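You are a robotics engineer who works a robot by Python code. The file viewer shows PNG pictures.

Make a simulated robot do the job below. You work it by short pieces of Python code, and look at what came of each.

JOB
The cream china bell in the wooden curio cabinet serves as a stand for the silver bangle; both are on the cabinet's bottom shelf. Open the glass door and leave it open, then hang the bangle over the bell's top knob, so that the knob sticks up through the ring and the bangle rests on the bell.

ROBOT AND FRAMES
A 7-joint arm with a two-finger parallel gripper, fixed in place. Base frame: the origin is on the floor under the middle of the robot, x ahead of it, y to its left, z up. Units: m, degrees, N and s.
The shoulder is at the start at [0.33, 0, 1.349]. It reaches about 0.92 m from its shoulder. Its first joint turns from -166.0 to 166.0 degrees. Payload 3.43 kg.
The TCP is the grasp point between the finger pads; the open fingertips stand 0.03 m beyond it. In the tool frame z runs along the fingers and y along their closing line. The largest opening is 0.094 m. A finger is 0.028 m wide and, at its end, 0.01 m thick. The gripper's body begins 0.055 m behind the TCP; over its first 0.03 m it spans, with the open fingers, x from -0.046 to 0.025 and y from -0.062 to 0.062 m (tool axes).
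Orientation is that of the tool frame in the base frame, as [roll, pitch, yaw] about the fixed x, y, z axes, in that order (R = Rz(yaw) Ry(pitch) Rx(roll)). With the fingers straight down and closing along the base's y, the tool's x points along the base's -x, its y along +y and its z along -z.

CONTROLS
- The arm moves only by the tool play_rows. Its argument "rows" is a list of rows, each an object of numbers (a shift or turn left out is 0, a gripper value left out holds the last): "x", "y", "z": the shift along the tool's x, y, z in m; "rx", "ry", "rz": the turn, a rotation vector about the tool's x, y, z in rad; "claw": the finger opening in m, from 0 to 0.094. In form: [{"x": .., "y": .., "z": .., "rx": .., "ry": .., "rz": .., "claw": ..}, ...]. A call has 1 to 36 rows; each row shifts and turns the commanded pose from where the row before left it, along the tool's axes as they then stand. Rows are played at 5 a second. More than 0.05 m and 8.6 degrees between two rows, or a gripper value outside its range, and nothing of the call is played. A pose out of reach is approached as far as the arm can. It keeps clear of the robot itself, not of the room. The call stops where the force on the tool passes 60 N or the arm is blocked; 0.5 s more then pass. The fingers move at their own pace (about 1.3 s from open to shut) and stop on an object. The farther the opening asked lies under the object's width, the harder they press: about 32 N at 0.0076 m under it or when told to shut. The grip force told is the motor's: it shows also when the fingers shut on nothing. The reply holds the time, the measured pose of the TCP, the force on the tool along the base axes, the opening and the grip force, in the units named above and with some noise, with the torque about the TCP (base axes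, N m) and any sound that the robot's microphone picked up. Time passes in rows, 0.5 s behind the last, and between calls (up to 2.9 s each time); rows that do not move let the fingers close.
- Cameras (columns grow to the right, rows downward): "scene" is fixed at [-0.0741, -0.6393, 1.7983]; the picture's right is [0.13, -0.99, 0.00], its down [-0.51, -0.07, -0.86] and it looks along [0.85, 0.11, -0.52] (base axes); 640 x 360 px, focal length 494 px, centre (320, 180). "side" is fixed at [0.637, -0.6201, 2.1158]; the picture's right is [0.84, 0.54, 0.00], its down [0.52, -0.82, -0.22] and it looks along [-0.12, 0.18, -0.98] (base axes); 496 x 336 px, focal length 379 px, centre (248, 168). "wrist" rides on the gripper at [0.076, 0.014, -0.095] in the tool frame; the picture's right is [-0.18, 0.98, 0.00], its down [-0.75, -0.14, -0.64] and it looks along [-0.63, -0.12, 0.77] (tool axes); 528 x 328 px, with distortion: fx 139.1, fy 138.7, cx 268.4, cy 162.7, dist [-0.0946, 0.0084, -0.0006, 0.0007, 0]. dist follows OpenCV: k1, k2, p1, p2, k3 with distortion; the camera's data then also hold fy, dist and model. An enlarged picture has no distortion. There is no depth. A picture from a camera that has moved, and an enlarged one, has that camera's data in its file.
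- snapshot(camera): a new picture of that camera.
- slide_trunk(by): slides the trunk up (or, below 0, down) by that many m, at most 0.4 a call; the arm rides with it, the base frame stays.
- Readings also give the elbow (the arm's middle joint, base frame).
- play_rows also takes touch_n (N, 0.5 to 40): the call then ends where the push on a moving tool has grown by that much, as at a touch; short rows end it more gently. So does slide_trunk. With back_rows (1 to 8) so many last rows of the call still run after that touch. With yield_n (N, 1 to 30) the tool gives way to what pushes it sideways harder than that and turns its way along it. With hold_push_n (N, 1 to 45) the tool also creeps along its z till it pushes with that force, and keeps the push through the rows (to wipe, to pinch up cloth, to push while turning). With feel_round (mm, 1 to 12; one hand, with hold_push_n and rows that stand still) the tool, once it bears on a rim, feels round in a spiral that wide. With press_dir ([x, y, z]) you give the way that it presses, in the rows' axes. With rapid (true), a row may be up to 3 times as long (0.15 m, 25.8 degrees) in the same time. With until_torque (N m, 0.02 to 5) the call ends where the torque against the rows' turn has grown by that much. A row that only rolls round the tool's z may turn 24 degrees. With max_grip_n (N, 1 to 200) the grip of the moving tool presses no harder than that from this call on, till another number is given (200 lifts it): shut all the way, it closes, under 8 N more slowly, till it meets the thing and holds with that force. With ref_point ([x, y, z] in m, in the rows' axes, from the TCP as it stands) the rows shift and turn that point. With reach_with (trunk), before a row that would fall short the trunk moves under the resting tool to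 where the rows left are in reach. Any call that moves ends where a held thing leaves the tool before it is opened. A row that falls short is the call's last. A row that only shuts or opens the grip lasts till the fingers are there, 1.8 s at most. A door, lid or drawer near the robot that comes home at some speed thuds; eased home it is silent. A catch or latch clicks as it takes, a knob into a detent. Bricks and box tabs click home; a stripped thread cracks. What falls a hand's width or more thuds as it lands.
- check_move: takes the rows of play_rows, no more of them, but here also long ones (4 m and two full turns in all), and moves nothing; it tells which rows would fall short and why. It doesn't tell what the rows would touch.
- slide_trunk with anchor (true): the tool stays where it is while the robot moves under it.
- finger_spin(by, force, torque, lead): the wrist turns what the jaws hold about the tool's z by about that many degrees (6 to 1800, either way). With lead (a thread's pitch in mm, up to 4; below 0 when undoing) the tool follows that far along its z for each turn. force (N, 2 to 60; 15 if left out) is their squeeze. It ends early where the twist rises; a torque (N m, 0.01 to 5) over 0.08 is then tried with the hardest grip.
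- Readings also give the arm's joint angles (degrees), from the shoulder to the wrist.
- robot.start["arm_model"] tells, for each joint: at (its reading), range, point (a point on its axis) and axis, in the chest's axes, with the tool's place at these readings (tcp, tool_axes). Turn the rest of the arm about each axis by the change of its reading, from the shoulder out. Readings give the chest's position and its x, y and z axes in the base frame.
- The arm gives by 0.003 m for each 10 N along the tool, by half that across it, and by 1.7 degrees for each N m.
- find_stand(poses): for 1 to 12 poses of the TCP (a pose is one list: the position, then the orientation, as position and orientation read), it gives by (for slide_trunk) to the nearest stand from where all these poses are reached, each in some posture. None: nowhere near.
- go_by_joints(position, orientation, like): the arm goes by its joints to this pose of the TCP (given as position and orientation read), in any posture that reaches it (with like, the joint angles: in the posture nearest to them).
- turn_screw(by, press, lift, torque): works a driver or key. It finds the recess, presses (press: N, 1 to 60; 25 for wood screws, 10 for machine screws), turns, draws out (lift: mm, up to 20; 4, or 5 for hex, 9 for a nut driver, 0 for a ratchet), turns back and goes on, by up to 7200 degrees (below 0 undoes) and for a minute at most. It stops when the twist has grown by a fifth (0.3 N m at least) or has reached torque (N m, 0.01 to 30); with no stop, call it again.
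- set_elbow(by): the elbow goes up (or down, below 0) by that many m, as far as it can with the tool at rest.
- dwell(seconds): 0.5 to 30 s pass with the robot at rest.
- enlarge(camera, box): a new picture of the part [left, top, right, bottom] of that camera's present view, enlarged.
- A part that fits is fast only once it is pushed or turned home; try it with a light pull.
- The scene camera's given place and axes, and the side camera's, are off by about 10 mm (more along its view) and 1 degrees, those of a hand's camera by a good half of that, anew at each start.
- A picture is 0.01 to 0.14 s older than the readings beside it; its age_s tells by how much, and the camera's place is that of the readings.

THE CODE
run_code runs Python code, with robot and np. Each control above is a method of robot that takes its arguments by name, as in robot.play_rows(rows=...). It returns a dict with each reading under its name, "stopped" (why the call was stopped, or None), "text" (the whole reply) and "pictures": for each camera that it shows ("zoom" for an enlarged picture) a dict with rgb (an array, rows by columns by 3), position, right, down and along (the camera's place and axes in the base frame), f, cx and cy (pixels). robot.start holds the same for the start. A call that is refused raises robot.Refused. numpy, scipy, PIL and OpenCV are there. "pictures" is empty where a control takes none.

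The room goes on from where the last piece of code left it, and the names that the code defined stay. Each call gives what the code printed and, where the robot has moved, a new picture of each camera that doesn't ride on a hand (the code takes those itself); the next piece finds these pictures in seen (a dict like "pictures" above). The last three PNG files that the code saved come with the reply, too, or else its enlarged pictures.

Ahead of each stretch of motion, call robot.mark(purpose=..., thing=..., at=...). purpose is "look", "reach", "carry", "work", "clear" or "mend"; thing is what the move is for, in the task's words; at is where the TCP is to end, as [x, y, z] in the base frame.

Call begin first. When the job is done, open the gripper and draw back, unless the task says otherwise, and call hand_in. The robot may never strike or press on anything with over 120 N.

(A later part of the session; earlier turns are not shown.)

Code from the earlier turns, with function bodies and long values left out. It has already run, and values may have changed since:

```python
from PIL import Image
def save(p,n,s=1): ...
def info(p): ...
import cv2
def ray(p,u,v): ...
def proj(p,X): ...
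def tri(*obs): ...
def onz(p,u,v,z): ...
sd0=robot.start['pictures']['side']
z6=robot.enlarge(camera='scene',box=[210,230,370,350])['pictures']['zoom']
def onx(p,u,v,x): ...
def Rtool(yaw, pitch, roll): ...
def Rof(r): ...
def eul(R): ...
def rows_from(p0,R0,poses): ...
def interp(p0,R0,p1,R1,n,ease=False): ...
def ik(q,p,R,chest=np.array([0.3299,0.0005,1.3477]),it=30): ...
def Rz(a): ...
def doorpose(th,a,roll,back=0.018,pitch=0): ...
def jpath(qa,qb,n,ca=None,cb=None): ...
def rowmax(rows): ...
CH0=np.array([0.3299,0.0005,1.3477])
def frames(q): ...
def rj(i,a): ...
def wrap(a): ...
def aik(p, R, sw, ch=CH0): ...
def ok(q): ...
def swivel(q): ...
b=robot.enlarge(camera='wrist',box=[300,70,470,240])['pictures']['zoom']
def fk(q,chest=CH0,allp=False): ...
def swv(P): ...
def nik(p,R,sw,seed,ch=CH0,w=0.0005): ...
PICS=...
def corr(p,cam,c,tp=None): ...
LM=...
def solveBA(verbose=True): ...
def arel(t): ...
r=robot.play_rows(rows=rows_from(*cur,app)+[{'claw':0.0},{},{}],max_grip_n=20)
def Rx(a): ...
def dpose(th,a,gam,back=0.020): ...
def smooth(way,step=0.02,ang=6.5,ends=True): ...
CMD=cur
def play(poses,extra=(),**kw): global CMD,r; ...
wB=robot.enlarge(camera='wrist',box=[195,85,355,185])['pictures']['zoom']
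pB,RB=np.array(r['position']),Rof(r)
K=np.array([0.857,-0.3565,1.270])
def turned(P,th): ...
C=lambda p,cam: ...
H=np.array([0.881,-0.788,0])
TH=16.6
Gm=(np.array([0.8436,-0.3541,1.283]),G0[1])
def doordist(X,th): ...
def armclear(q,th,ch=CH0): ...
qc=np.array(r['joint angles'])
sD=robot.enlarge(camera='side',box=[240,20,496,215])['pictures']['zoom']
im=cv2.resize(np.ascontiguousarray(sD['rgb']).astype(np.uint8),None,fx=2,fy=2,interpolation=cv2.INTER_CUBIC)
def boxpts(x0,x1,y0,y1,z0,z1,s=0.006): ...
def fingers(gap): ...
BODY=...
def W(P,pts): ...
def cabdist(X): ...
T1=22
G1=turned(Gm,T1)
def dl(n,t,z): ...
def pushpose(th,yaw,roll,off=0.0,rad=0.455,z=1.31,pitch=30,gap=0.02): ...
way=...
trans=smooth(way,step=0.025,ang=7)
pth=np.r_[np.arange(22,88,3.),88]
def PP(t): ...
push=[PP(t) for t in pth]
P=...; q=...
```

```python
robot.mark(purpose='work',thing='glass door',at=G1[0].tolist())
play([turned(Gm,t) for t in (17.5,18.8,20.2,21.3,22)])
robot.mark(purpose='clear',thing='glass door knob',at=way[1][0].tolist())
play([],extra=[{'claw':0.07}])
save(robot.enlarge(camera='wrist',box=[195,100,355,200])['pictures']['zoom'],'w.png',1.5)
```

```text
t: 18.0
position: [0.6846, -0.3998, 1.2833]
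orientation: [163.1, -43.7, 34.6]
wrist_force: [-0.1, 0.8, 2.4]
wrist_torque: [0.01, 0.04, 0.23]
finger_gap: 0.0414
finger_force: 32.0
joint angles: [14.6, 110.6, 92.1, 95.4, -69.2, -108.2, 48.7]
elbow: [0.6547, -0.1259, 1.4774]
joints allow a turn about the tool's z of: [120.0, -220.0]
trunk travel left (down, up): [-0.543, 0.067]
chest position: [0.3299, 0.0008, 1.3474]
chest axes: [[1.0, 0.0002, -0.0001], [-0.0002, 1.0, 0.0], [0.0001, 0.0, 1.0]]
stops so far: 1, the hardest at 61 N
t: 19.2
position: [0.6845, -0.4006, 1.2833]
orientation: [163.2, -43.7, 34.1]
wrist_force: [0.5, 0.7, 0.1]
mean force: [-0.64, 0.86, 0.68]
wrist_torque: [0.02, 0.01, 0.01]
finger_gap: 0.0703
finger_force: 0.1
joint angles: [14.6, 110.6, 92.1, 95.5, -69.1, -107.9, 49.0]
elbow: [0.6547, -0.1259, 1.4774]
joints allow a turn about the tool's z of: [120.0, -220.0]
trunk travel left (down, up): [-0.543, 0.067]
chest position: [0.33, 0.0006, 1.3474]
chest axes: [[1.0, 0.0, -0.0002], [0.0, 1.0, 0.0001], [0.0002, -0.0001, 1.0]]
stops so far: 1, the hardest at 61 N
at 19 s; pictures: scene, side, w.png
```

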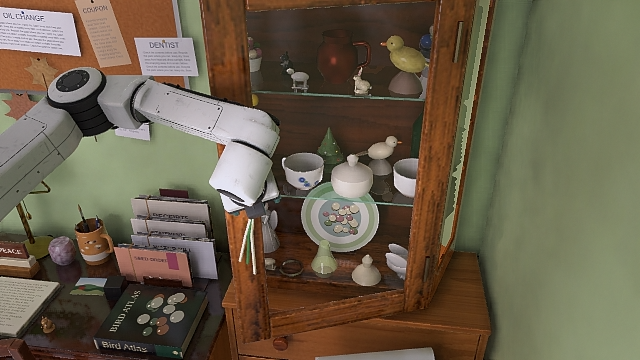

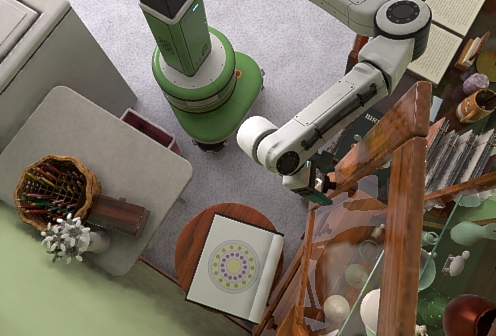

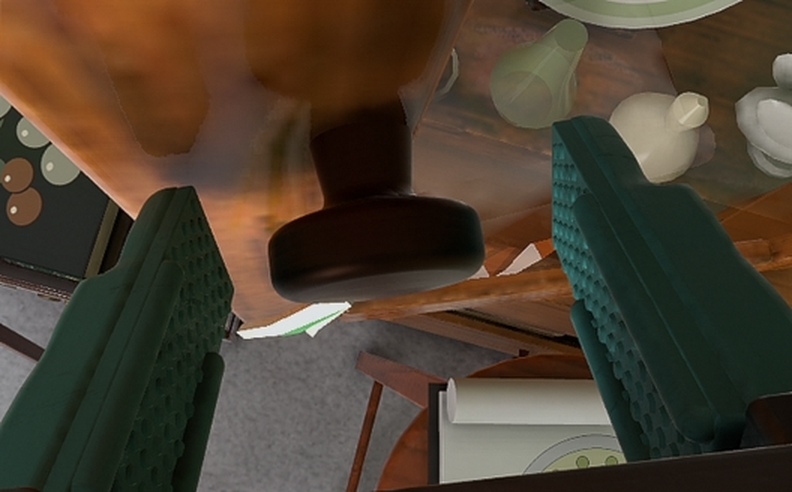

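```python
sdc=C(seen['side'],1);scc=C(seen['scene'],0)
o,d=ray(sdc,417,82);o=(o-H)@Rz(T1);d=d@Rz(T1);E=o+d*(-o[0]/d[0]);print('outer top corner in door frame',E)
o2,d2=ray(sdc,431,82);o2=(o2-H)@Rz(T1);d2=d2@Rz(T1);print('inner',o2+d2*(E[2]-o2[2])/d2[2])
assert abs(E[1]-0.48)<0.02
way=[G1,(G1[0]-0.035*G1[1][:,2]+[0,0,0.008],G1[1]),(dl(-0.068,0.505,1.335),Rtool(-15,41,-20)),(dl(-0.01,0.562,1.33),Rtool(-52,35,-38)),(dl(0.056,0.54,1.318),Rtool(-78,31,-54)),pushpose(T1,-86,-60,0.020)]
trans=smooth(way,step=0.025,ang=6.5);print(len(trans),rowmax(rows_from(*G1,trans)))
assert 'every row' in robot.check_move(rows=rows_from(*CMD,trans))['text']
robot.mark(purpose='reach',thing='glass door (inner side of its frame)',at=trans[-1][0].tolist())
play([P+(0.07 if i<7 else 0.02,) for i,P in enumerate(trans)]);print(CMD[0],eul(CMD[1]))
wE=robot.snapshot(camera='wrist')['pictures']['wrist'];save(wE,'w.png',2);pE,RE=np.array(r['position']),Rof(r)
```

```text
outer top corner in door frame [0.     0.4876 1.6856]
inner [0.0169 0.4903 1.6856]
19 (np.float64(0.020572843178160154), np.float64(7.468295765545609))
t: 23.4
position: [0.7691, -0.3164, 1.311]
orientation: [123.8, -25.4, -11.7]
wrist_force: [1.1, 0.0, 0.1]
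wrist_torque: [0.0, -0.03, 0.03]
finger_gap: 0.0205
finger_force: 0.0
joint angles: [-28.5, 75.3, 68.0, 101.2, -97.7, -56.8, 139.9]
elbow: [0.6643, 0.1439, 1.2672]
joints allow a turn about the tool's z of: [30.0, -350.0]
trunk travel left (down, up): [-0.543, 0.067]
chest position: [0.3299, 0.0009, 1.3474]
chest axes: [[1.0, 0.0001, -0.0002], [-0.0001, 1.0, -0.0001], [0.0002, 0.0001, 1.0]]
stops so far: 1, the hardest at 61 N
[ 0.7692 -0.3158  1.31  ] [123.6901 -25.6589 -12.1021]
at 23 s; pictures: scene, side, w.png
```

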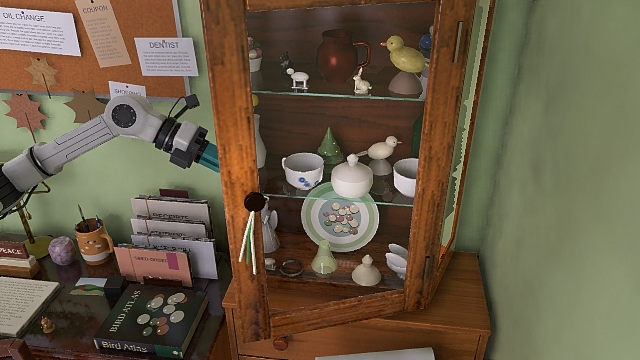

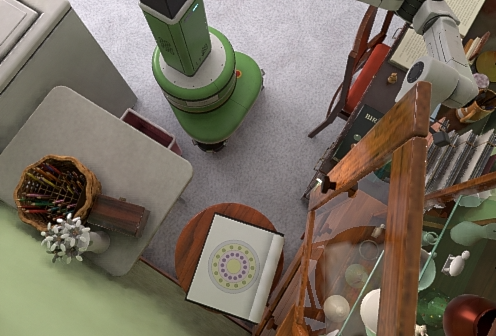

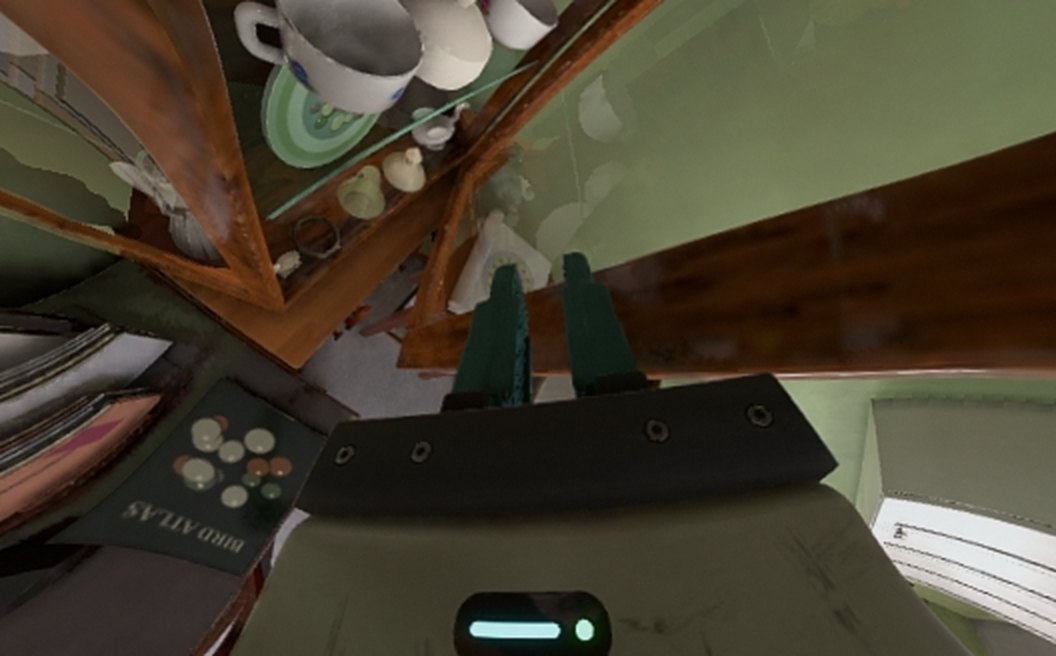

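```python
wE2=robot.enlarge(camera='wrist',box=[120,55,240,160])['pictures']['zoom'];save(wE2,'wE2.png',2)
def PP(t,off=0): u=(t-22)/66;return pushpose(t,-86+u*21,-60+u*50,off=off,z=1.31-0.06*u)
ths=22+np.cumsum([1,1.4,1.8,2.2]+[2.6]*17+[2.2,1.7,1.2,0.8]);print(ths[-1])
ps=[PP(22,0.012),PP(22,0.005),PP(22,0.0)]+[PP(t) for t in ths]
ps2=[PP(t) for t in np.linspace(ths[-1],88,8)[1:]]
c=robot.check_move(rows=rows_from(*CMD,ps+ps2))['text'];print(c);assert 'every row' in c
robot.mark(purpose='work',thing='glass door',at=ps2[-1][0].tolist())
play(ps)
if not r['stopped'] and np.linalg.norm(r['wrist_force'])<6: play(ps2,touch_n=6)
wF=robot.snapshot(camera='wrist')['pictures']['wrist'];save(wF,'w.png',1.5)
zF=robot.enlarge(camera='scene',box=[235,205,425,312])['pictures']['zoom'];save(zF,'zF.png',2)
```

```text
78.50000000000003
every row is in reach
t: 29.6
position: [0.4354, -0.6406, 1.2589]
orientation: [152.5, -55.8, -35.4]
wrist_force: [-0.7, -0.2, 0.1]
wrist_torque: [-0.01, 0.0, -0.01]
finger_gap: 0.0205
finger_force: 0.1
joint angles: [35.7, 92.4, 81.8, 100.6, -37.5, -76.2, 89.9]
elbow: [0.6105, -0.2485, 1.3695]
joints allow a turn about the tool's z of: [100.0, -360.0]
trunk travel left (down, up): [-0.543, 0.067]
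chest position: [0.3299, 0.0005, 1.3475]
chest axes: [[1.0, 0.0, -0.0002], [0.0, 1.0, 0.0001], [0.0002, -0.0001, 1.0]]
stops so far: 1, the hardest at 61 N
t: 33.3
position: [0.418, -0.7154, 1.2504]
orientation: [162.8, -58.6, -44.5]
wrist_force: [0.1, -0.1, -0.1]
wrist_torque: [-0.01, 0.02, 0.01]
finger_gap: 0.0205
finger_force: 0.0
joint angles: [47.4, 93.4, 84.8, 82.1, -36.6, -71.9, 97.7]
elbow: [0.5531, -0.2993, 1.374]
joints allow a turn about the tool's z of: [90.0, -360.0]
trunk travel left (down, up): [-0.543, 0.067]
chest position: [0.3304, -0.0002, 1.348]
chest axes: [[1.0, 0.0, -0.0001], [0.0, 1.0, 0.0001], [0.0001, -0.0001, 1.0]]
stops so far: 1, the hardest at 61 N
at 33 s; pictures: scene, side, wE2.png, w.png, zF.png
```

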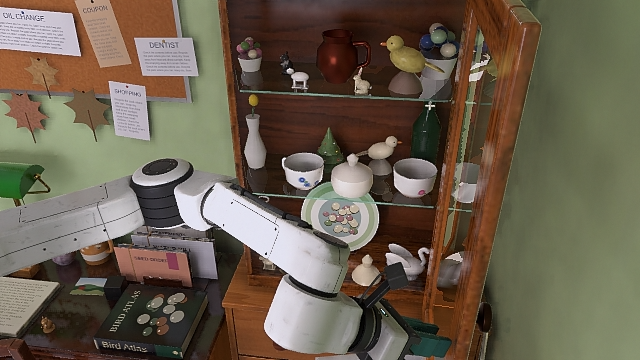

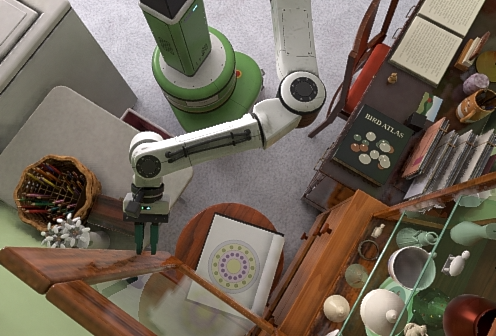

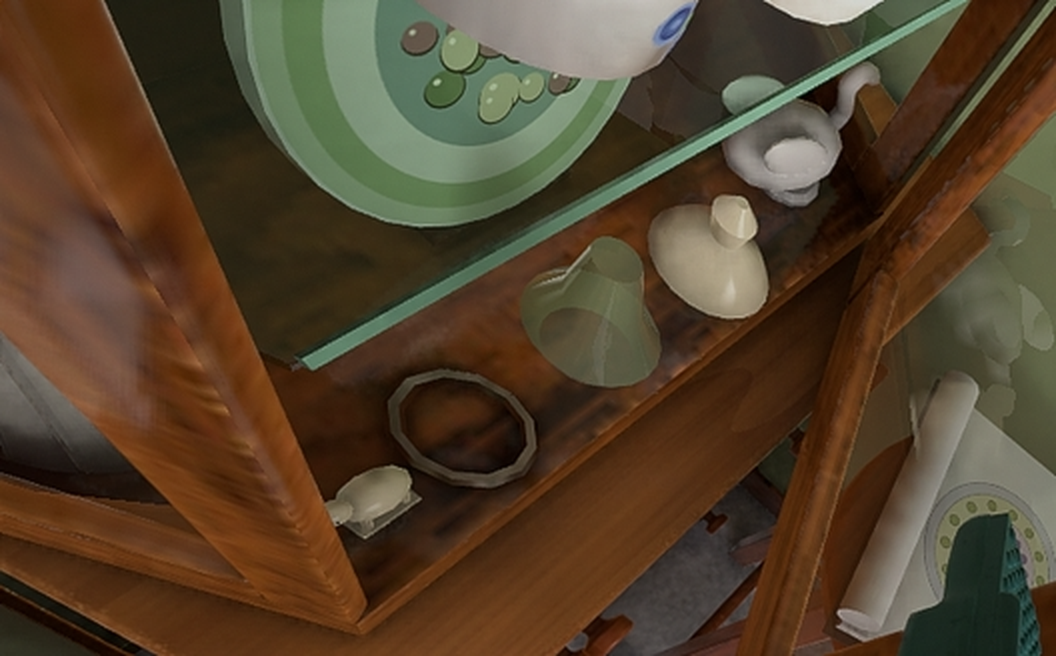

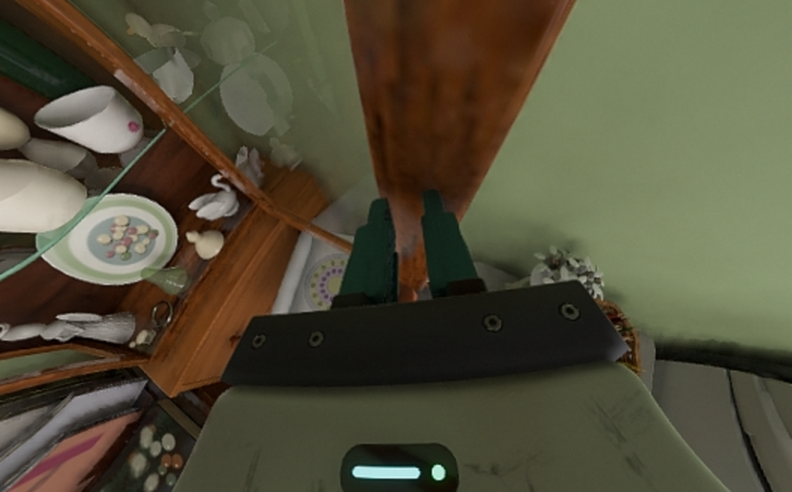

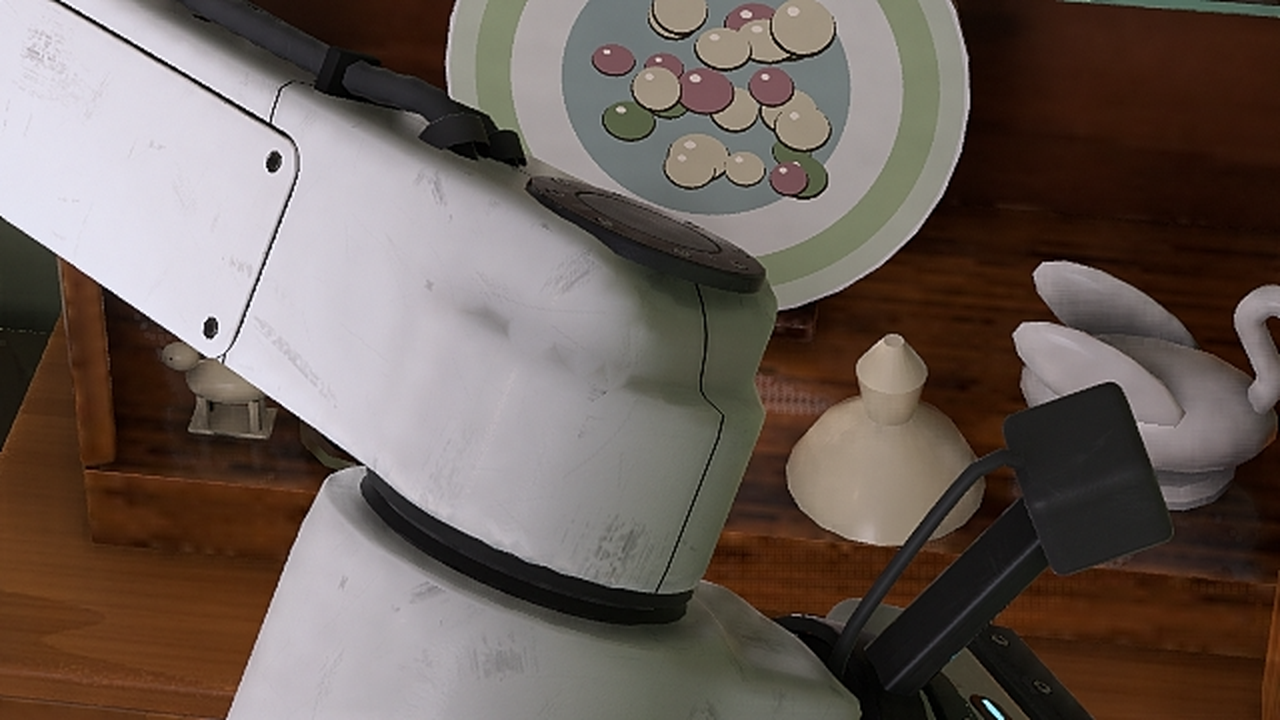

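```python
pF,RF=np.array(r['position']),Rof(r);qc=np.array(r['joint angles'])
sF1=robot.enlarge(camera='side',box=[316,212,434,292])['pictures']['zoom'];save(sF1,'sF1.png',2)
sF2=robot.enlarge(camera='side',box=[285,256,403,336])['pictures']['zoom'];save(sF2,'sF2.png',2)
wF2=robot.enlarge(camera='wrist',box=[70,140,190,250])['pictures']['zoom'];save(wF2,'wF2.png',2)
```

```text
at 33 s; pictures: sF1.png, sF2.png, wF2.png
```

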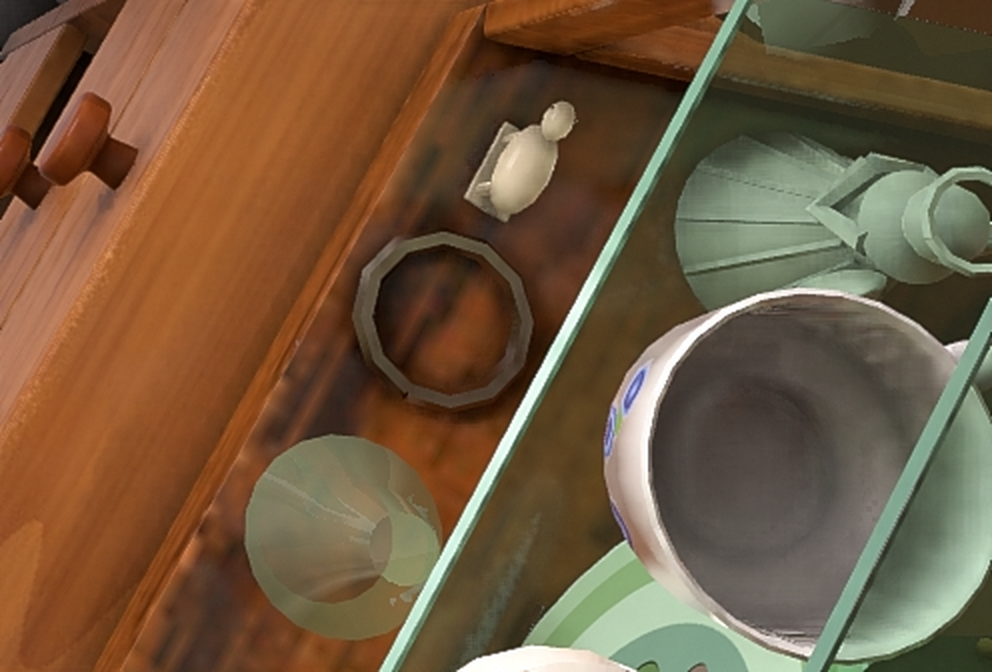

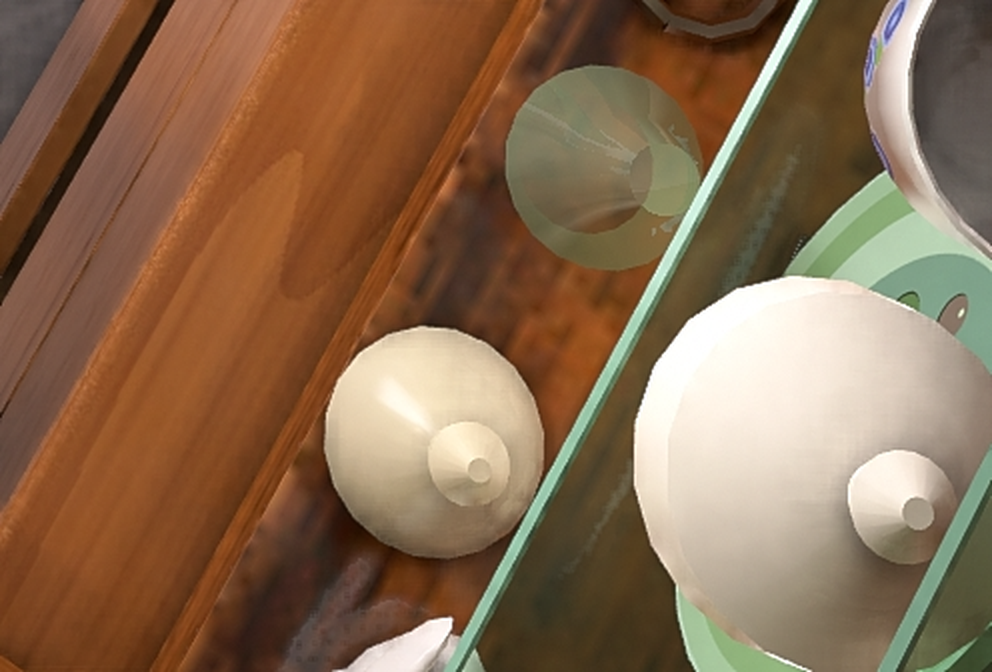

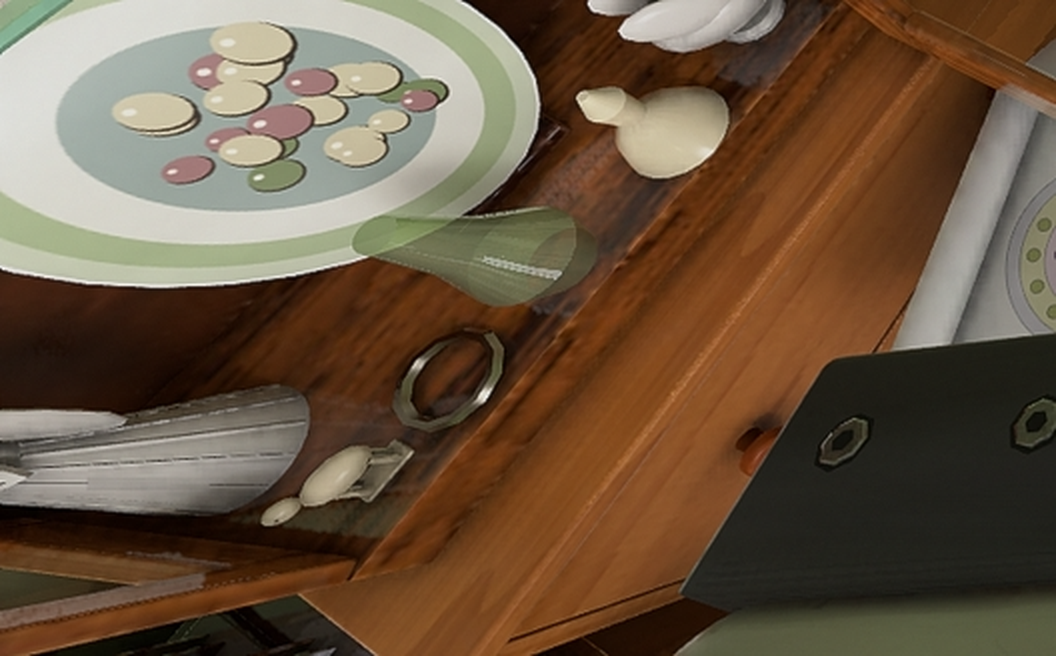

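```python
PICS.update({'sF1':(sF1,1,2,None),'sF2':(sF2,1,2,None),'zF':(zF,0,2,None),'wE2':(wE2,2,2,(pE,RE)),'wF2':(wF2,2,2,(pF,RF)),'wB':(wB,2,2,(pB,RB))})
LM['bell']+=[('wE2',737,200),('wF2',581,97)]
LM['knob']+=[('wB',505,368)]
LM['jl']+=[('wB',452,498)]
LM.update({'ring':[('sF1',443,320),('wE2',462,429),('wF2',449,380),('z6',650,222)],'sheep':[('sF1',559,120),('wE2',339,511),('wF2',281,512),('zF',180,355)],
'shelfFL':[('sF1',487,6),('wF2',351,579),('zF',85,469)],'vase':[('sF1',406,549),('wE2',617,261),('wF2',371,236),('z6',846,77)],
'pink':[('zF',614,59),('wE2',419,37),('wF2',188,169)],'green':[('zF',628,120),('wE2',444,88),('wF2',276,175)],
'sbFR':[('sF1',465,198),('wE2',422,499),('wF2',414,453),('zF',271,436)],'sbFL':[('sF1',505,123),('wE2',366,539),('wF2',371,502),('zF',188,432)]})
CAL,XL=solveBA()
zs=XL['shelfFL'][2]
c=C(sF1,1)
for u,v in ((353,310),(534,325),(443,231),(450,409)): print('ring edge',onz(c,u/2,v/2,XL['ring'][2]))
print('sheep rump',onz(c,503/2,220/2,zs+.025),onz(c,503/2,220/2,zs+.002))
print('vase belly',tri((C(sF1,1),343/2,537/2),(C(z6,0),846/2,208/2)), 'r',78/2/z6['f']*((XL['vase']-[0,0,.07]-z6['position'])@z6['along']))
print('bell knob widest',tri((C(sF2,1),469/2,463/2),(C(zF,0),891/2,374/2)),'r',35/2/zF['f']*((XL['bell']-zF['position'])@zF['along']))
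print('bell base',tri((C(sF2,1),434/2,442/2),(C(zF,0),886/2,480/2)),'r',100/2/zF['f']*((XL['bell']-[0,0,.07]-zF['position'])@zF['along']))
print('bell neck',onx(C(zF,0),888/2,411/2,XL['bell'][0]))
print('post inner',onz(C(zF,0),116/2,464/2,zs))
print('swan wing tip',tri((C(sF2,1),450/2,620/2),(C(zF,0),1017/2,328/2)))
o,d=ray(C(wE2,2),305/2,361/2);o1,d1=ray(c,742/2,0);o2,d2=ray(c,388/2,670/2);n=np.cross(d1,d2);print('glass shelf corner',o+d*((o1-o)@n)/(d@n))
```

```text
[[-0.0024 -0.001  -0.0049  0.0015 -0.0072 -0.0004]
 [-0.0027 -0.0044  0.0009  0.0029 -0.0038  0.0105]
 [-0.006  -0.0003  0.0079  0.0066  0.003   0.0032]] [-0.0005  0.0011 -0.0015]
[('tip', 'a', 1.5), ('bell', 's3', 1.6), ('bell', 'w1', 1.5), ('bell', 'wE2', 1.2), ('jl', 'z6', 0.9), ('jl', 'w1', 0.9), ('jr', 'w1', 2.2), ('jr', 's3', 1.2), ('chest', 'w1', 1.8), ('chest', 's4', 1.4), ('dk', 'z6', 0.9), ('dk', 'w1', 4.3), ('dk', 's4', 1.0), ('h1', 'w1', 1.3), ('knob', 'sB', 1.6), ('knob', 'wB', 2.0), ('ring', 'sF1', 0.9), ('ring', 'z6', 0.9), ('sheep', 'sF1', 1.1), ('sheep', 'wE2', 1.7), ('sbFR', 'wF2', 1.2), ('sbFR', 'zF', 1.0)]
bell [ 0.9429 -0.6163  0.9588]
jl [ 0.8814 -0.3701  0.8557]
jr [ 0.8824 -0.7138  0.8556]
chest [ 0.8286 -0.2446  0.8525]
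dk [ 0.8087 -0.4003  0.7375]
rib [ 0.8557 -0.3453  1.0894]
h1 [ 0.8721 -0.7566  1.0364]
h2 [ 0.8724 -0.7566  1.5102]
knob [ 0.8495 -0.3569  1.2701]
bowl [ 0.9673 -0.5675  1.2435]
ring [ 0.9422 -0.4103  0.8943]
sheep [ 0.9359 -0.3306  0.9247]
shelfFL [ 0.9024 -0.2969  0.8889]
vase [ 0.9416 -0.5013  0.9902]
pink [ 1.035  -0.4942  1.0169]
green [ 1.0301 -0.501   0.9905]
sbFR [ 0.9277 -0.3667  0.892 ]
sbFL [ 0.9279 -0.3335  0.891 ]
ring edge [ 0.9115 -0.4257  0.8943]
ring edge [ 0.9714 -0.3948  0.8943]
ring edge [ 0.9264 -0.3822  0.8943]
ring edge [ 0.9591 -0.4385  0.8943]
sheep rump [ 0.9386 -0.3707  0.9139] [ 0.9445 -0.3659  0.8909]
vase belly (array([ 0.9419, -0.5018,  0.9145]), [0.0001, 0.0001]) r 0.03499947007081537
bell knob widest (array([ 0.9423, -0.6165,  0.9419]), [0.0, 0.0]) r 0.013665900153466377
bell base (array([ 0.9426, -0.6169,  0.8864]), [0.0001, 0.0001]) r 0.04013314461781307
bell neck [ 0.9429 -0.6162  0.9223]
post inner [ 0.9068 -0.3081  0.8889]
swan wing tip (array([ 0.9566, -0.6642,  0.9587]), [0.0002, 0.0002])
glass shelf corner [ 0.905  -0.3158  1.1645]
at 33 s; pictures: none, as the robot has not moved
```

```python
print('chair top',tri((C(b,2),212,116),(C(sd0,1),356,50)))
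sc=C(seen['scene'],0)
for u,v in ((262,194.3),(430,206)):
    o,d=ray(sc,u,v);print('glass edge',o+d*((o1-o)@n)/(d@n))
RC=np.array([0.9420,-0.4103,0.888]);PIT=31;RR=0.030
def pickpose(h,lat=0.0,fw=0.0,RC=RC,yaw=-15.5):
    R=Rtool(yaw,PIT,0);f=Rz(yaw)[:,0];l=Rz(yaw)[:,1]
    corner=RC-l*(RR-lat)+f*(0.004+fw)+[0,0,h]
    return corner-R@[-0.014,0,0.03],R
BELL=np.array([0.9426,-0.6165,0.888])
def bellpose(h,yaw=-38): return pickpose(h,lat=0.005,RC=BELL,yaw=yaw)
for hz in (1.16,1.12):
  ch=np.array([0.33,0,hz]);q=np.array([8,83,82,73,-27,-85,101.])
  for nm,P in (('front',pickpose(0.07,fw=-0.11)),('pick',pickpose(0.001)),('bell hi',bellpose(0.08)),('bell lo',bellpose(0.035))):
    q,e=nik(*P,80,q,ch,w=0.00003);print(hz,nm,P[0],q.round(0),round(e,4),fk(q,ch,True)[2][[3,7]].ravel())
DZ=0.21
Pf=pickpose(0.07,fw=-0.11);Pf=(Pf[0]+[0,0,DZ],Pf[1])
way=[CMD,(np.array([0.435,-0.665,1.25]),Rtool(-62,30,-9)),(np.array([0.62,-0.54,1.23]),Rtool(-42,30,-4)),Pf]
go=smooth(way,step=0.035,ang=6);print(len(go),rowmax(rows_from(*CMD,go)))
print(robot.check_move(rows=rows_from(*CMD,go))['text'])
print([ (round(float(doordist(W(P,np.r_[fingers(.02),BODY]),88).min()),3)) for P in go], W(Pf,np.r_[fingers(.02),BODY])[:,0].max())
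print(robot.find_stand(poses=[list(P[0])+list(eul(P[1])) for P in (pickpose(0.001),bellpose(0.08),bellpose(0.035))])['text'])
```

```text
chair top (array([0.5819, 0.15  , 0.9138]), [0.0144, 0.0144])
glass edge [ 0.9098 -0.3519  1.1484]
glass edge [ 0.9102 -0.7557  1.1505]
1.16 front [ 0.814  -0.4059  0.9855] [  2.  96.  98. 100. -35. -81.  85.] 0.0 [ 0.6982 -0.0468  1.1946  0.6751 -0.3736  1.1463]
1.16 pick [ 0.92   -0.4353  0.9165] [  7.  89. 103.  73. -32. -62.  92.] 0.0 [ 0.6928 -0.0842  1.1461  0.7834 -0.3952  1.0775]
1.16 bell hi [ 0.9158 -0.6273  0.9955] [ 33.  90. 100.  26. -66. -33. 140.] 0.0 [ 0.6212 -0.2325  1.1549  0.8248 -0.493   1.1366]
1.16 bell lo [ 0.9158 -0.6273  0.9505] [ 35.  86. 101.  21. -65. -29. 141.] 0.0 [ 0.6115 -0.2422  1.1285  0.8248 -0.4927  1.0913]
1.12 front [ 0.814  -0.4059  0.9855] [  1.  99.  95. 100. -39. -82.  87.] 0.0 [ 0.696  -0.0416  1.177   0.676  -0.3707  1.1465]
1.12 pick [ 0.92   -0.4353  0.9165] [  6.  92. 101.  75. -35. -64.  95.] 0.0 [ 0.6944 -0.0777  1.1286  0.7841 -0.3923  1.0773]
1.12 bell hi [ 0.9158 -0.6273  0.9955] [ 32.  93.  99.  27. -68. -36. 142.] 0.0 [ 0.6243 -0.2281  1.1363  0.8249 -0.4915  1.1353]
1.12 bell lo [ 0.9158 -0.6273  0.9505] [ 33.  90. 100.  26. -66. -33. 140.] 0.0 [ 0.6205 -0.2333  1.1122  0.8248 -0.4931  1.0917]
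17 (np.float64(0.03819092170892923), np.float64(3.5847554315336208))
every row is in reach
[0.019, 0.042, 0.064, 0.086, 0.107, 0.126, 0.144, 0.162, 0.18, 0.2, 0.22, 0.237, 0.253, 0.268, 0.282, 0.294, 0.305] 0.8513466050344493
by: None
at 33 s; pictures: scene, side
```

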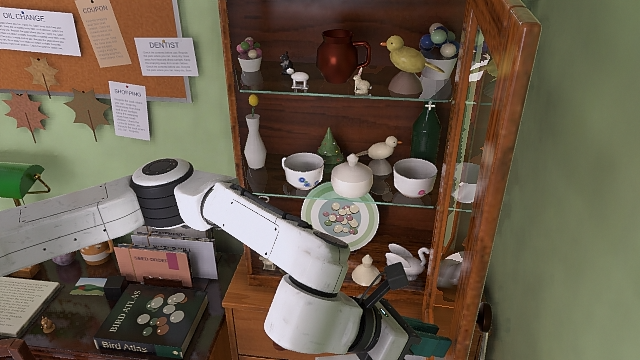

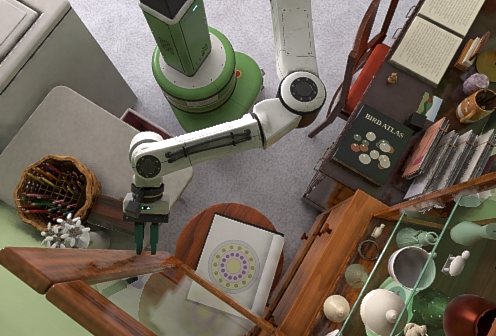

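```python
def fs(*Ps): return robot.find_stand(poses=[[float(v) for v in list(P[0])+list(eul(P[1]))] for P in Ps])['text']
print('pick',fs(pickpose(0.001)))
for yaw in (-30,-38,-45,-52):
    print(yaw,[fs(bellpose(h,yaw)) for h in (0.08,0.035)])
for back in (0.005,0.01,0.02,0.04):
    P=bellpose(0.05,-42);print(back,fs((P[0]-back*Rz(-45)[:,0],P[1])))
for PIT in (25,20,15):
    print(PIT,[fs(bellpose(h,-42)) for h in (0.08,0.035)])
PIT=31
```

```text
pick by: -0.3
-30 ['by: None', 'by: None']
-38 ['by: None', 'by: None']
-45 ['by: -0.2', 'by: -0.3']
-52 ['by: -0.2', 'by: -0.3']
0.005 by: -0.2
0.01 by: -0.2
0.02 by: -0.2
0.04 by: -0.2
25 ['by: -0.2', 'by: -0.3']
20 ['by: -0.2', 'by: -0.3']
15 ['by: -0.3', 'by: -0.3']
at 33 s; pictures: scene, side
```

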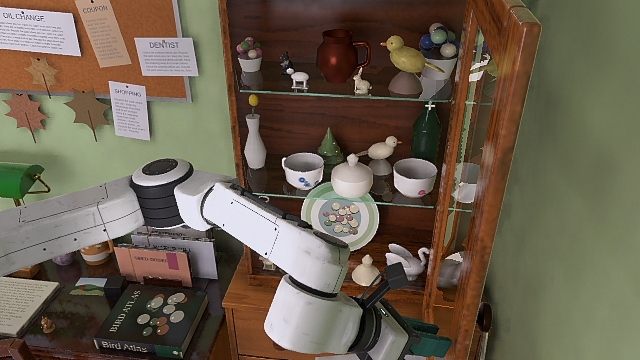

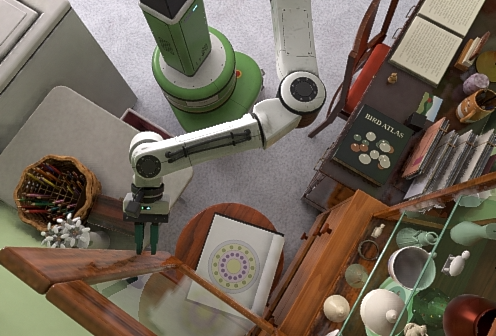

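```python
DZ=0.24;PIT=30
Pf=pickpose(0.06,fw=-0.10);Pf=(Pf[0]+[0,0,DZ],Pf[1])
way=[CMD,(np.array([0.435,-0.665,1.25]),Rtool(-62,30,-9)),(np.array([0.62,-0.54,1.24]),Rtool(-42,30,-4)),Pf]
go=smooth(way,step=0.033,ang=6)
assert 'every row' in robot.check_move(rows=rows_from(*CMD,go))['text']
robot.mark(purpose='reach',thing='silver bangle',at=pickpose(0.001)[0].tolist())
play([P+(0.016,) for P in go])
assert not r['stopped'] and r['elbow'][2]-DZ>1.03
r=robot.slide_trunk(by=-DZ);print(r['text']);CMD=(CMD[0]-[0,0,DZ],CMD[1]);print(CMD[0],eul(CMD[1]))
pG,RG_=np.array(r['position']),Rof(r)
wG=robot.enlarge(camera='wrist',box=[150,30,400,185])['pictures']['zoom'];save(wG,'wG.png',2)
sG=robot.enlarge(camera='side',box=[300,205,418,285])['pictures']['zoom'];save(sG,'sG.png',2)
```

```text
t: 37.3
position: [0.8241, -0.4078, 1.2144]
orientation: [-180.0, -59.8, -15.2]
wrist_force: [0.4, 0.2, 0.7]
wrist_torque: [-0.01, -0.01, -0.01]
finger_gap: 0.0166
finger_force: 0.0
joint angles: [0.3, 96.1, 91.9, 99.0, -35.8, -83.4, 90.6]
elbow: [0.7004, -0.0403, 1.3856]
joints allow a turn about the tool's z of: [100.0, -360.0]
trunk travel left (down, up): [-0.543, 0.067]
chest position: [0.3305, -0.0001, 1.3483]
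chest axes: [[1.0, 0.0, -0.0002], [0.0, 1.0, 0.0001], [0.0002, -0.0001, 1.0]]
stops so far: 1, the hardest at 61 N
t: 41.0
position: [0.823, -0.4085, 0.9756]
orientation: [-180.0, -59.8, -15.1]
wrist_force: [0.4, 0.9, -0.3]
wrist_torque: [0.03, 0.0, 0.0]
finger_gap: 0.0166
finger_force: 0.0
joint angles: [0.3, 96.0, 91.8, 99.0, -35.7, -83.5, 90.7]
elbow: [0.7007, -0.0373, 1.1461]
trunk travel left (down, up): [-0.303, 0.307]
chest position: [0.3297, 0.0006, 1.108]
chest axes: [[1.0, 0.0, -0.0003], [0.0, 1.0, 0.0], [0.0003, 0.0, 1.0]]
stops so far: 1, the hardest at 61 N
[ 0.8232 -0.4085  0.9751] [180.  -60.  -15.5]
at 41 s; pictures: scene, side, wG.png, sG.png
```

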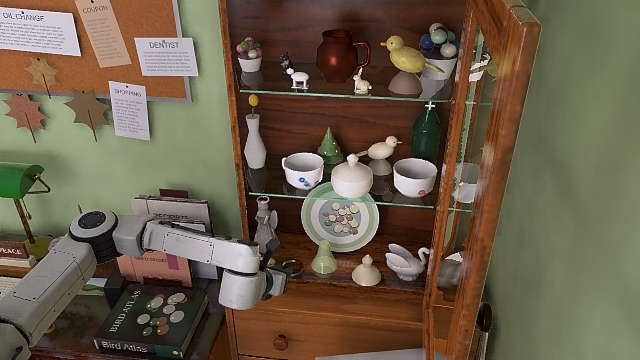

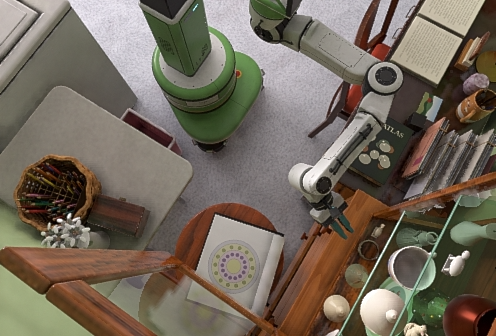

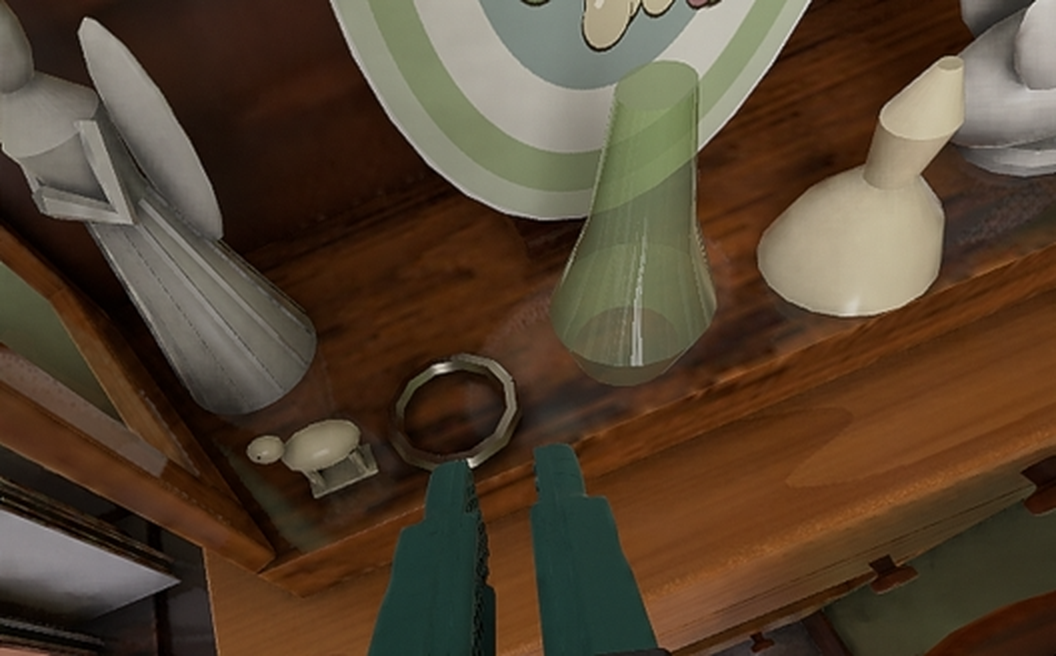

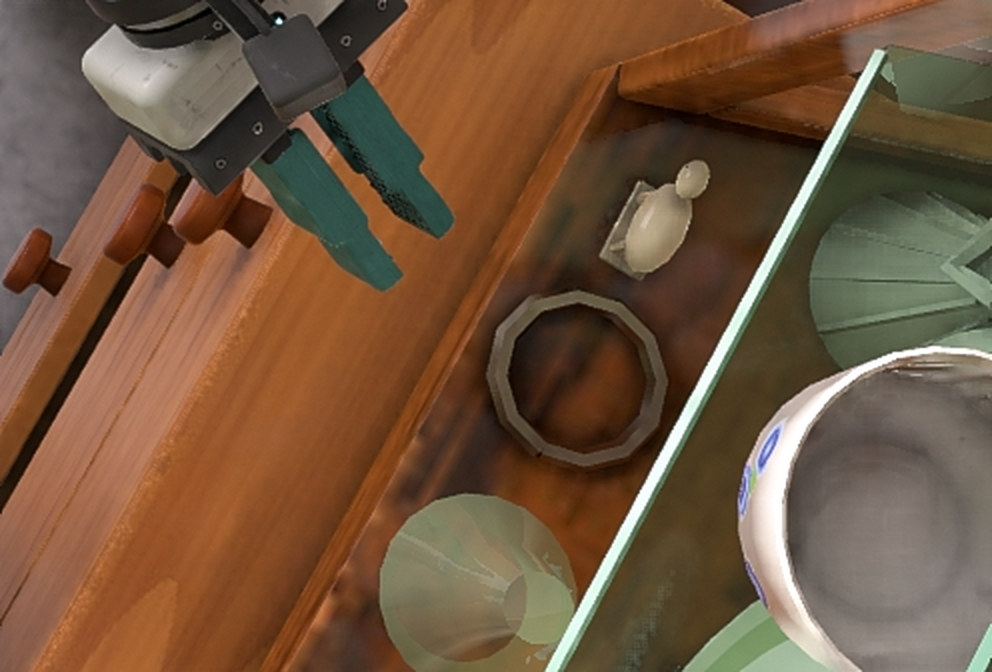

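```python
PICS.update({'wG':(wG,2,2,(pG,RG_)),'sG':(sG,1,2,None)})
for k,uv in dict(bell=(950,63),ring=(455,412),sheep=(265,450),vase=(657,88),sbFR=(378,470),sbFL=(316,496),shelfFL=(261,572)).items(): LM[k].append(('wG',)+uv)
LM['glass']=[('sG',880,50),('wE2',305,361)]
CAL,XL=solveBA()
for sy,uv,uvw in ((-1,(441,239),(467,459)),(1,(403,273),(535,447))):
    X=pG+RG_@[0.0135,sy*(0.0083+0.0011),0.029];print(2*proj(C(sG,1),X),uv,2*proj(C(wG,2),X),uvw)
wG2=robot.enlarge(camera='wrist',box=[216,102,304,157])['pictures']['zoom'];save(wG2,'wG2.png',2)
zG=robot.enlarge(camera='scene',box=[250,235,356,295])['pictures']['zoom'];save(zG,'zG.png',2)
sG2=robot.enlarge(camera='side',box=[325,222,407,278])['pictures']['zoom'];save(sG2,'sG2.png',2)
```

```text
[[-0.0028 -0.0001 -0.0042  0.0022 -0.0069  0.0006]
 [-0.0028 -0.0033  0.0006  0.0045 -0.0035  0.0118]
 [-0.0056 -0.0007  0.0086  0.0055  0.002   0.0033]] [-0.0005  0.0009 -0.0013]
[('tip', 'a', 1.4), ('bell', 's3', 0.9), ('bell', 'w1', 1.3), ('bell', 'wE2', 2.7), ('jl', 'z6', 1.0), ('jl', 'w1', 1.1), ('jl', 's4', 1.0), ('jr', 'w1', 2.4), ('jr', 's3', 1.2), ('chest', 'w1', 1.2), ('chest', 's4', 1.0), ('dk', 'z6', 1.1), ('dk', 'w1', 4.3), ('h1', 'w1', 0.9), ('knob', 'sB', 1.6), ('knob', 'wB', 2.0), ('ring', 'wF2', 0.9), ('ring', 'z6', 1.5), ('sheep', 'sF1', 0.9), ('sheep', 'wE2', 2.4), ('sheep', 'wF2', 1.1), ('sheep', 'wG', 1.2), ('sbFR', 'wF2', 1.4), ('sbFR', 'zF', 1.3), ('sbFL', 'wF2', 0.9)]
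bell [ 0.941  -0.6164  0.9607]
jl [ 0.881  -0.3702  0.8569]
jr [ 0.8814 -0.7135  0.8568]
chest [ 0.8282 -0.245   0.8537]
dk [ 0.8079 -0.4005  0.7395]
rib [ 0.8556 -0.3456  1.0899]
h1 [ 0.8718 -0.7566  1.0366]
h2 [ 0.8721 -0.7567  1.5097]
knob [ 0.8495 -0.3572  1.2703]
bowl [ 0.967  -0.5678  1.2435]
ring [ 0.9417 -0.4106  0.8943]
sheep [ 0.9354 -0.3301  0.9254]
shelfFL [ 0.9023 -0.2969  0.8895]
vase [ 0.9412 -0.5014  0.9905]
pink [ 1.0344 -0.4944  1.0173]
green [ 1.0295 -0.5011  0.9909]
sbFR [ 0.9273 -0.3665  0.8931]
sbFL [ 0.9275 -0.3335  0.8924]
glass [ 0.9095 -0.3202  1.1502]
[434.8314 238.0847] (441, 239) [474.164  463.2005] (467, 459)
[398.0538 274.9905] (403, 273) [542.9143 451.2557] (535, 447)
at 41 s; pictures: wG2.png, zG.png, sG2.png
```

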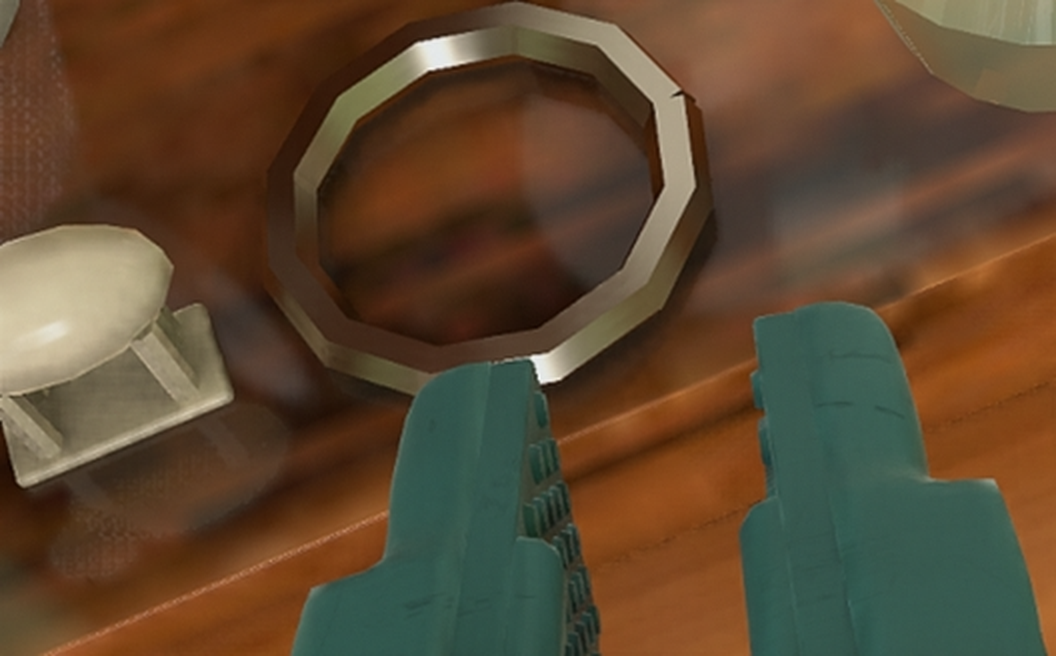

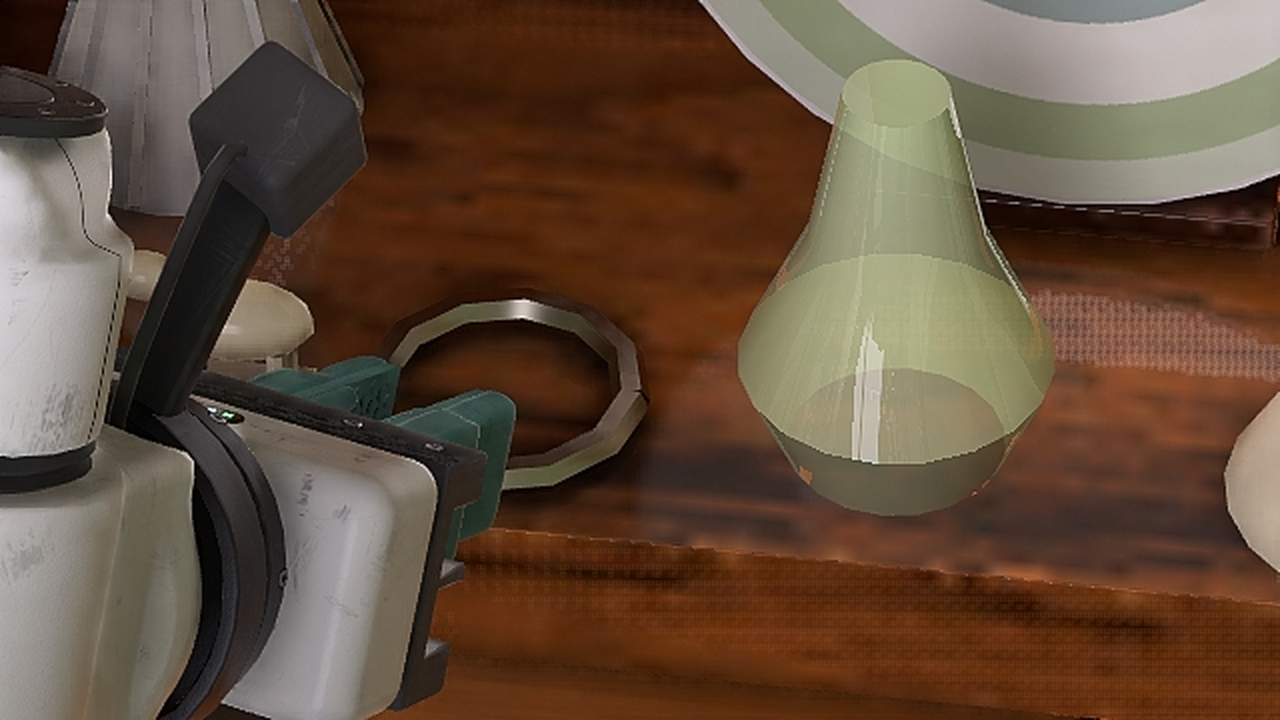

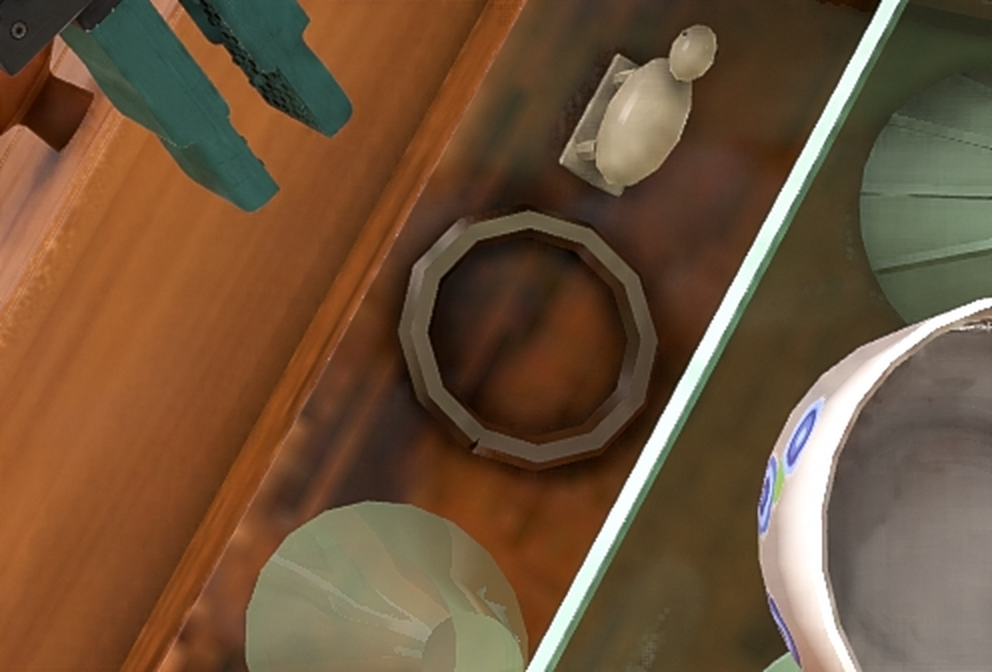

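```python
cw=C(wG2,2)
Xo=tri((cw,343,46.5),(C(zG,0),320,195),(C(sG2,1),239,224.5));Xi=tri((cw,325.5,47.5),(C(zG,0),311,194),(C(sG2,1),242.5,216.5));print(Xo,Xi)
zt=0.8955
V=[onz(cw,u/2,v/2,zt) for u,v in ((686,93),(651,95),(697,191),(663,190))];print(np.array(V))
mid=np.mean(V,0);dv=(V[0]+V[1]-V[2]-V[3]);print('flat mid',mid,'yaw',np.degrees(np.arctan2(dv[1],dv[0])))
inner=np.array([onz(cw,u/2,v/2,zt) for u,v in ((651,95),(663,190),(620,271),(538,328),(440,346),(352,322),(300,259),(294,180),(337,98),(417,43),(514,26),(598,45))])
cen=inner.mean(0);print(cen,np.linalg.norm(inner-cen,axis=1),np.degrees(np.arctan2(*(inner-cen)[:,1::-1].T)))
print('side centre',onz(C(sG2,1),531/2,337/2,zt))
print('planned pinch',RC-Rz(-15.5)[:,1]*RR)
```

```text
(array([ 0.943 , -0.443 ,  0.8966]), [0.0003, 0.0006, 0.0006]) (array([ 0.9428, -0.4385,  0.8977]), [0.0009, 0.0003, 0.0007])
[[ 0.9436 -0.4432  0.8955]
 [ 0.9457 -0.4385  0.8955]
 [ 0.9268 -0.4383  0.8955]
 [ 0.9292 -0.434   0.8955]]
flat mid [ 0.9363 -0.4385  0.8955] yaw -15.69578052971188
[ 0.9438 -0.41    0.8955] [0.0286 0.0281 0.028  0.028  0.028  0.0283 0.0281 0.0282 0.0286 0.0285 0.0281 0.0286] [ -86.1103 -121.144  -150.8027  179.905   150.6371  121.3541   91.5661   62.0227   30.4002    0.0007  -31.0655  -59.7777]
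side centre [ 0.9417 -0.4109  0.8955]
planned pinch [ 0.934  -0.4392  0.888 ]
at 41 s; pictures: none, as the robot has not moved
```

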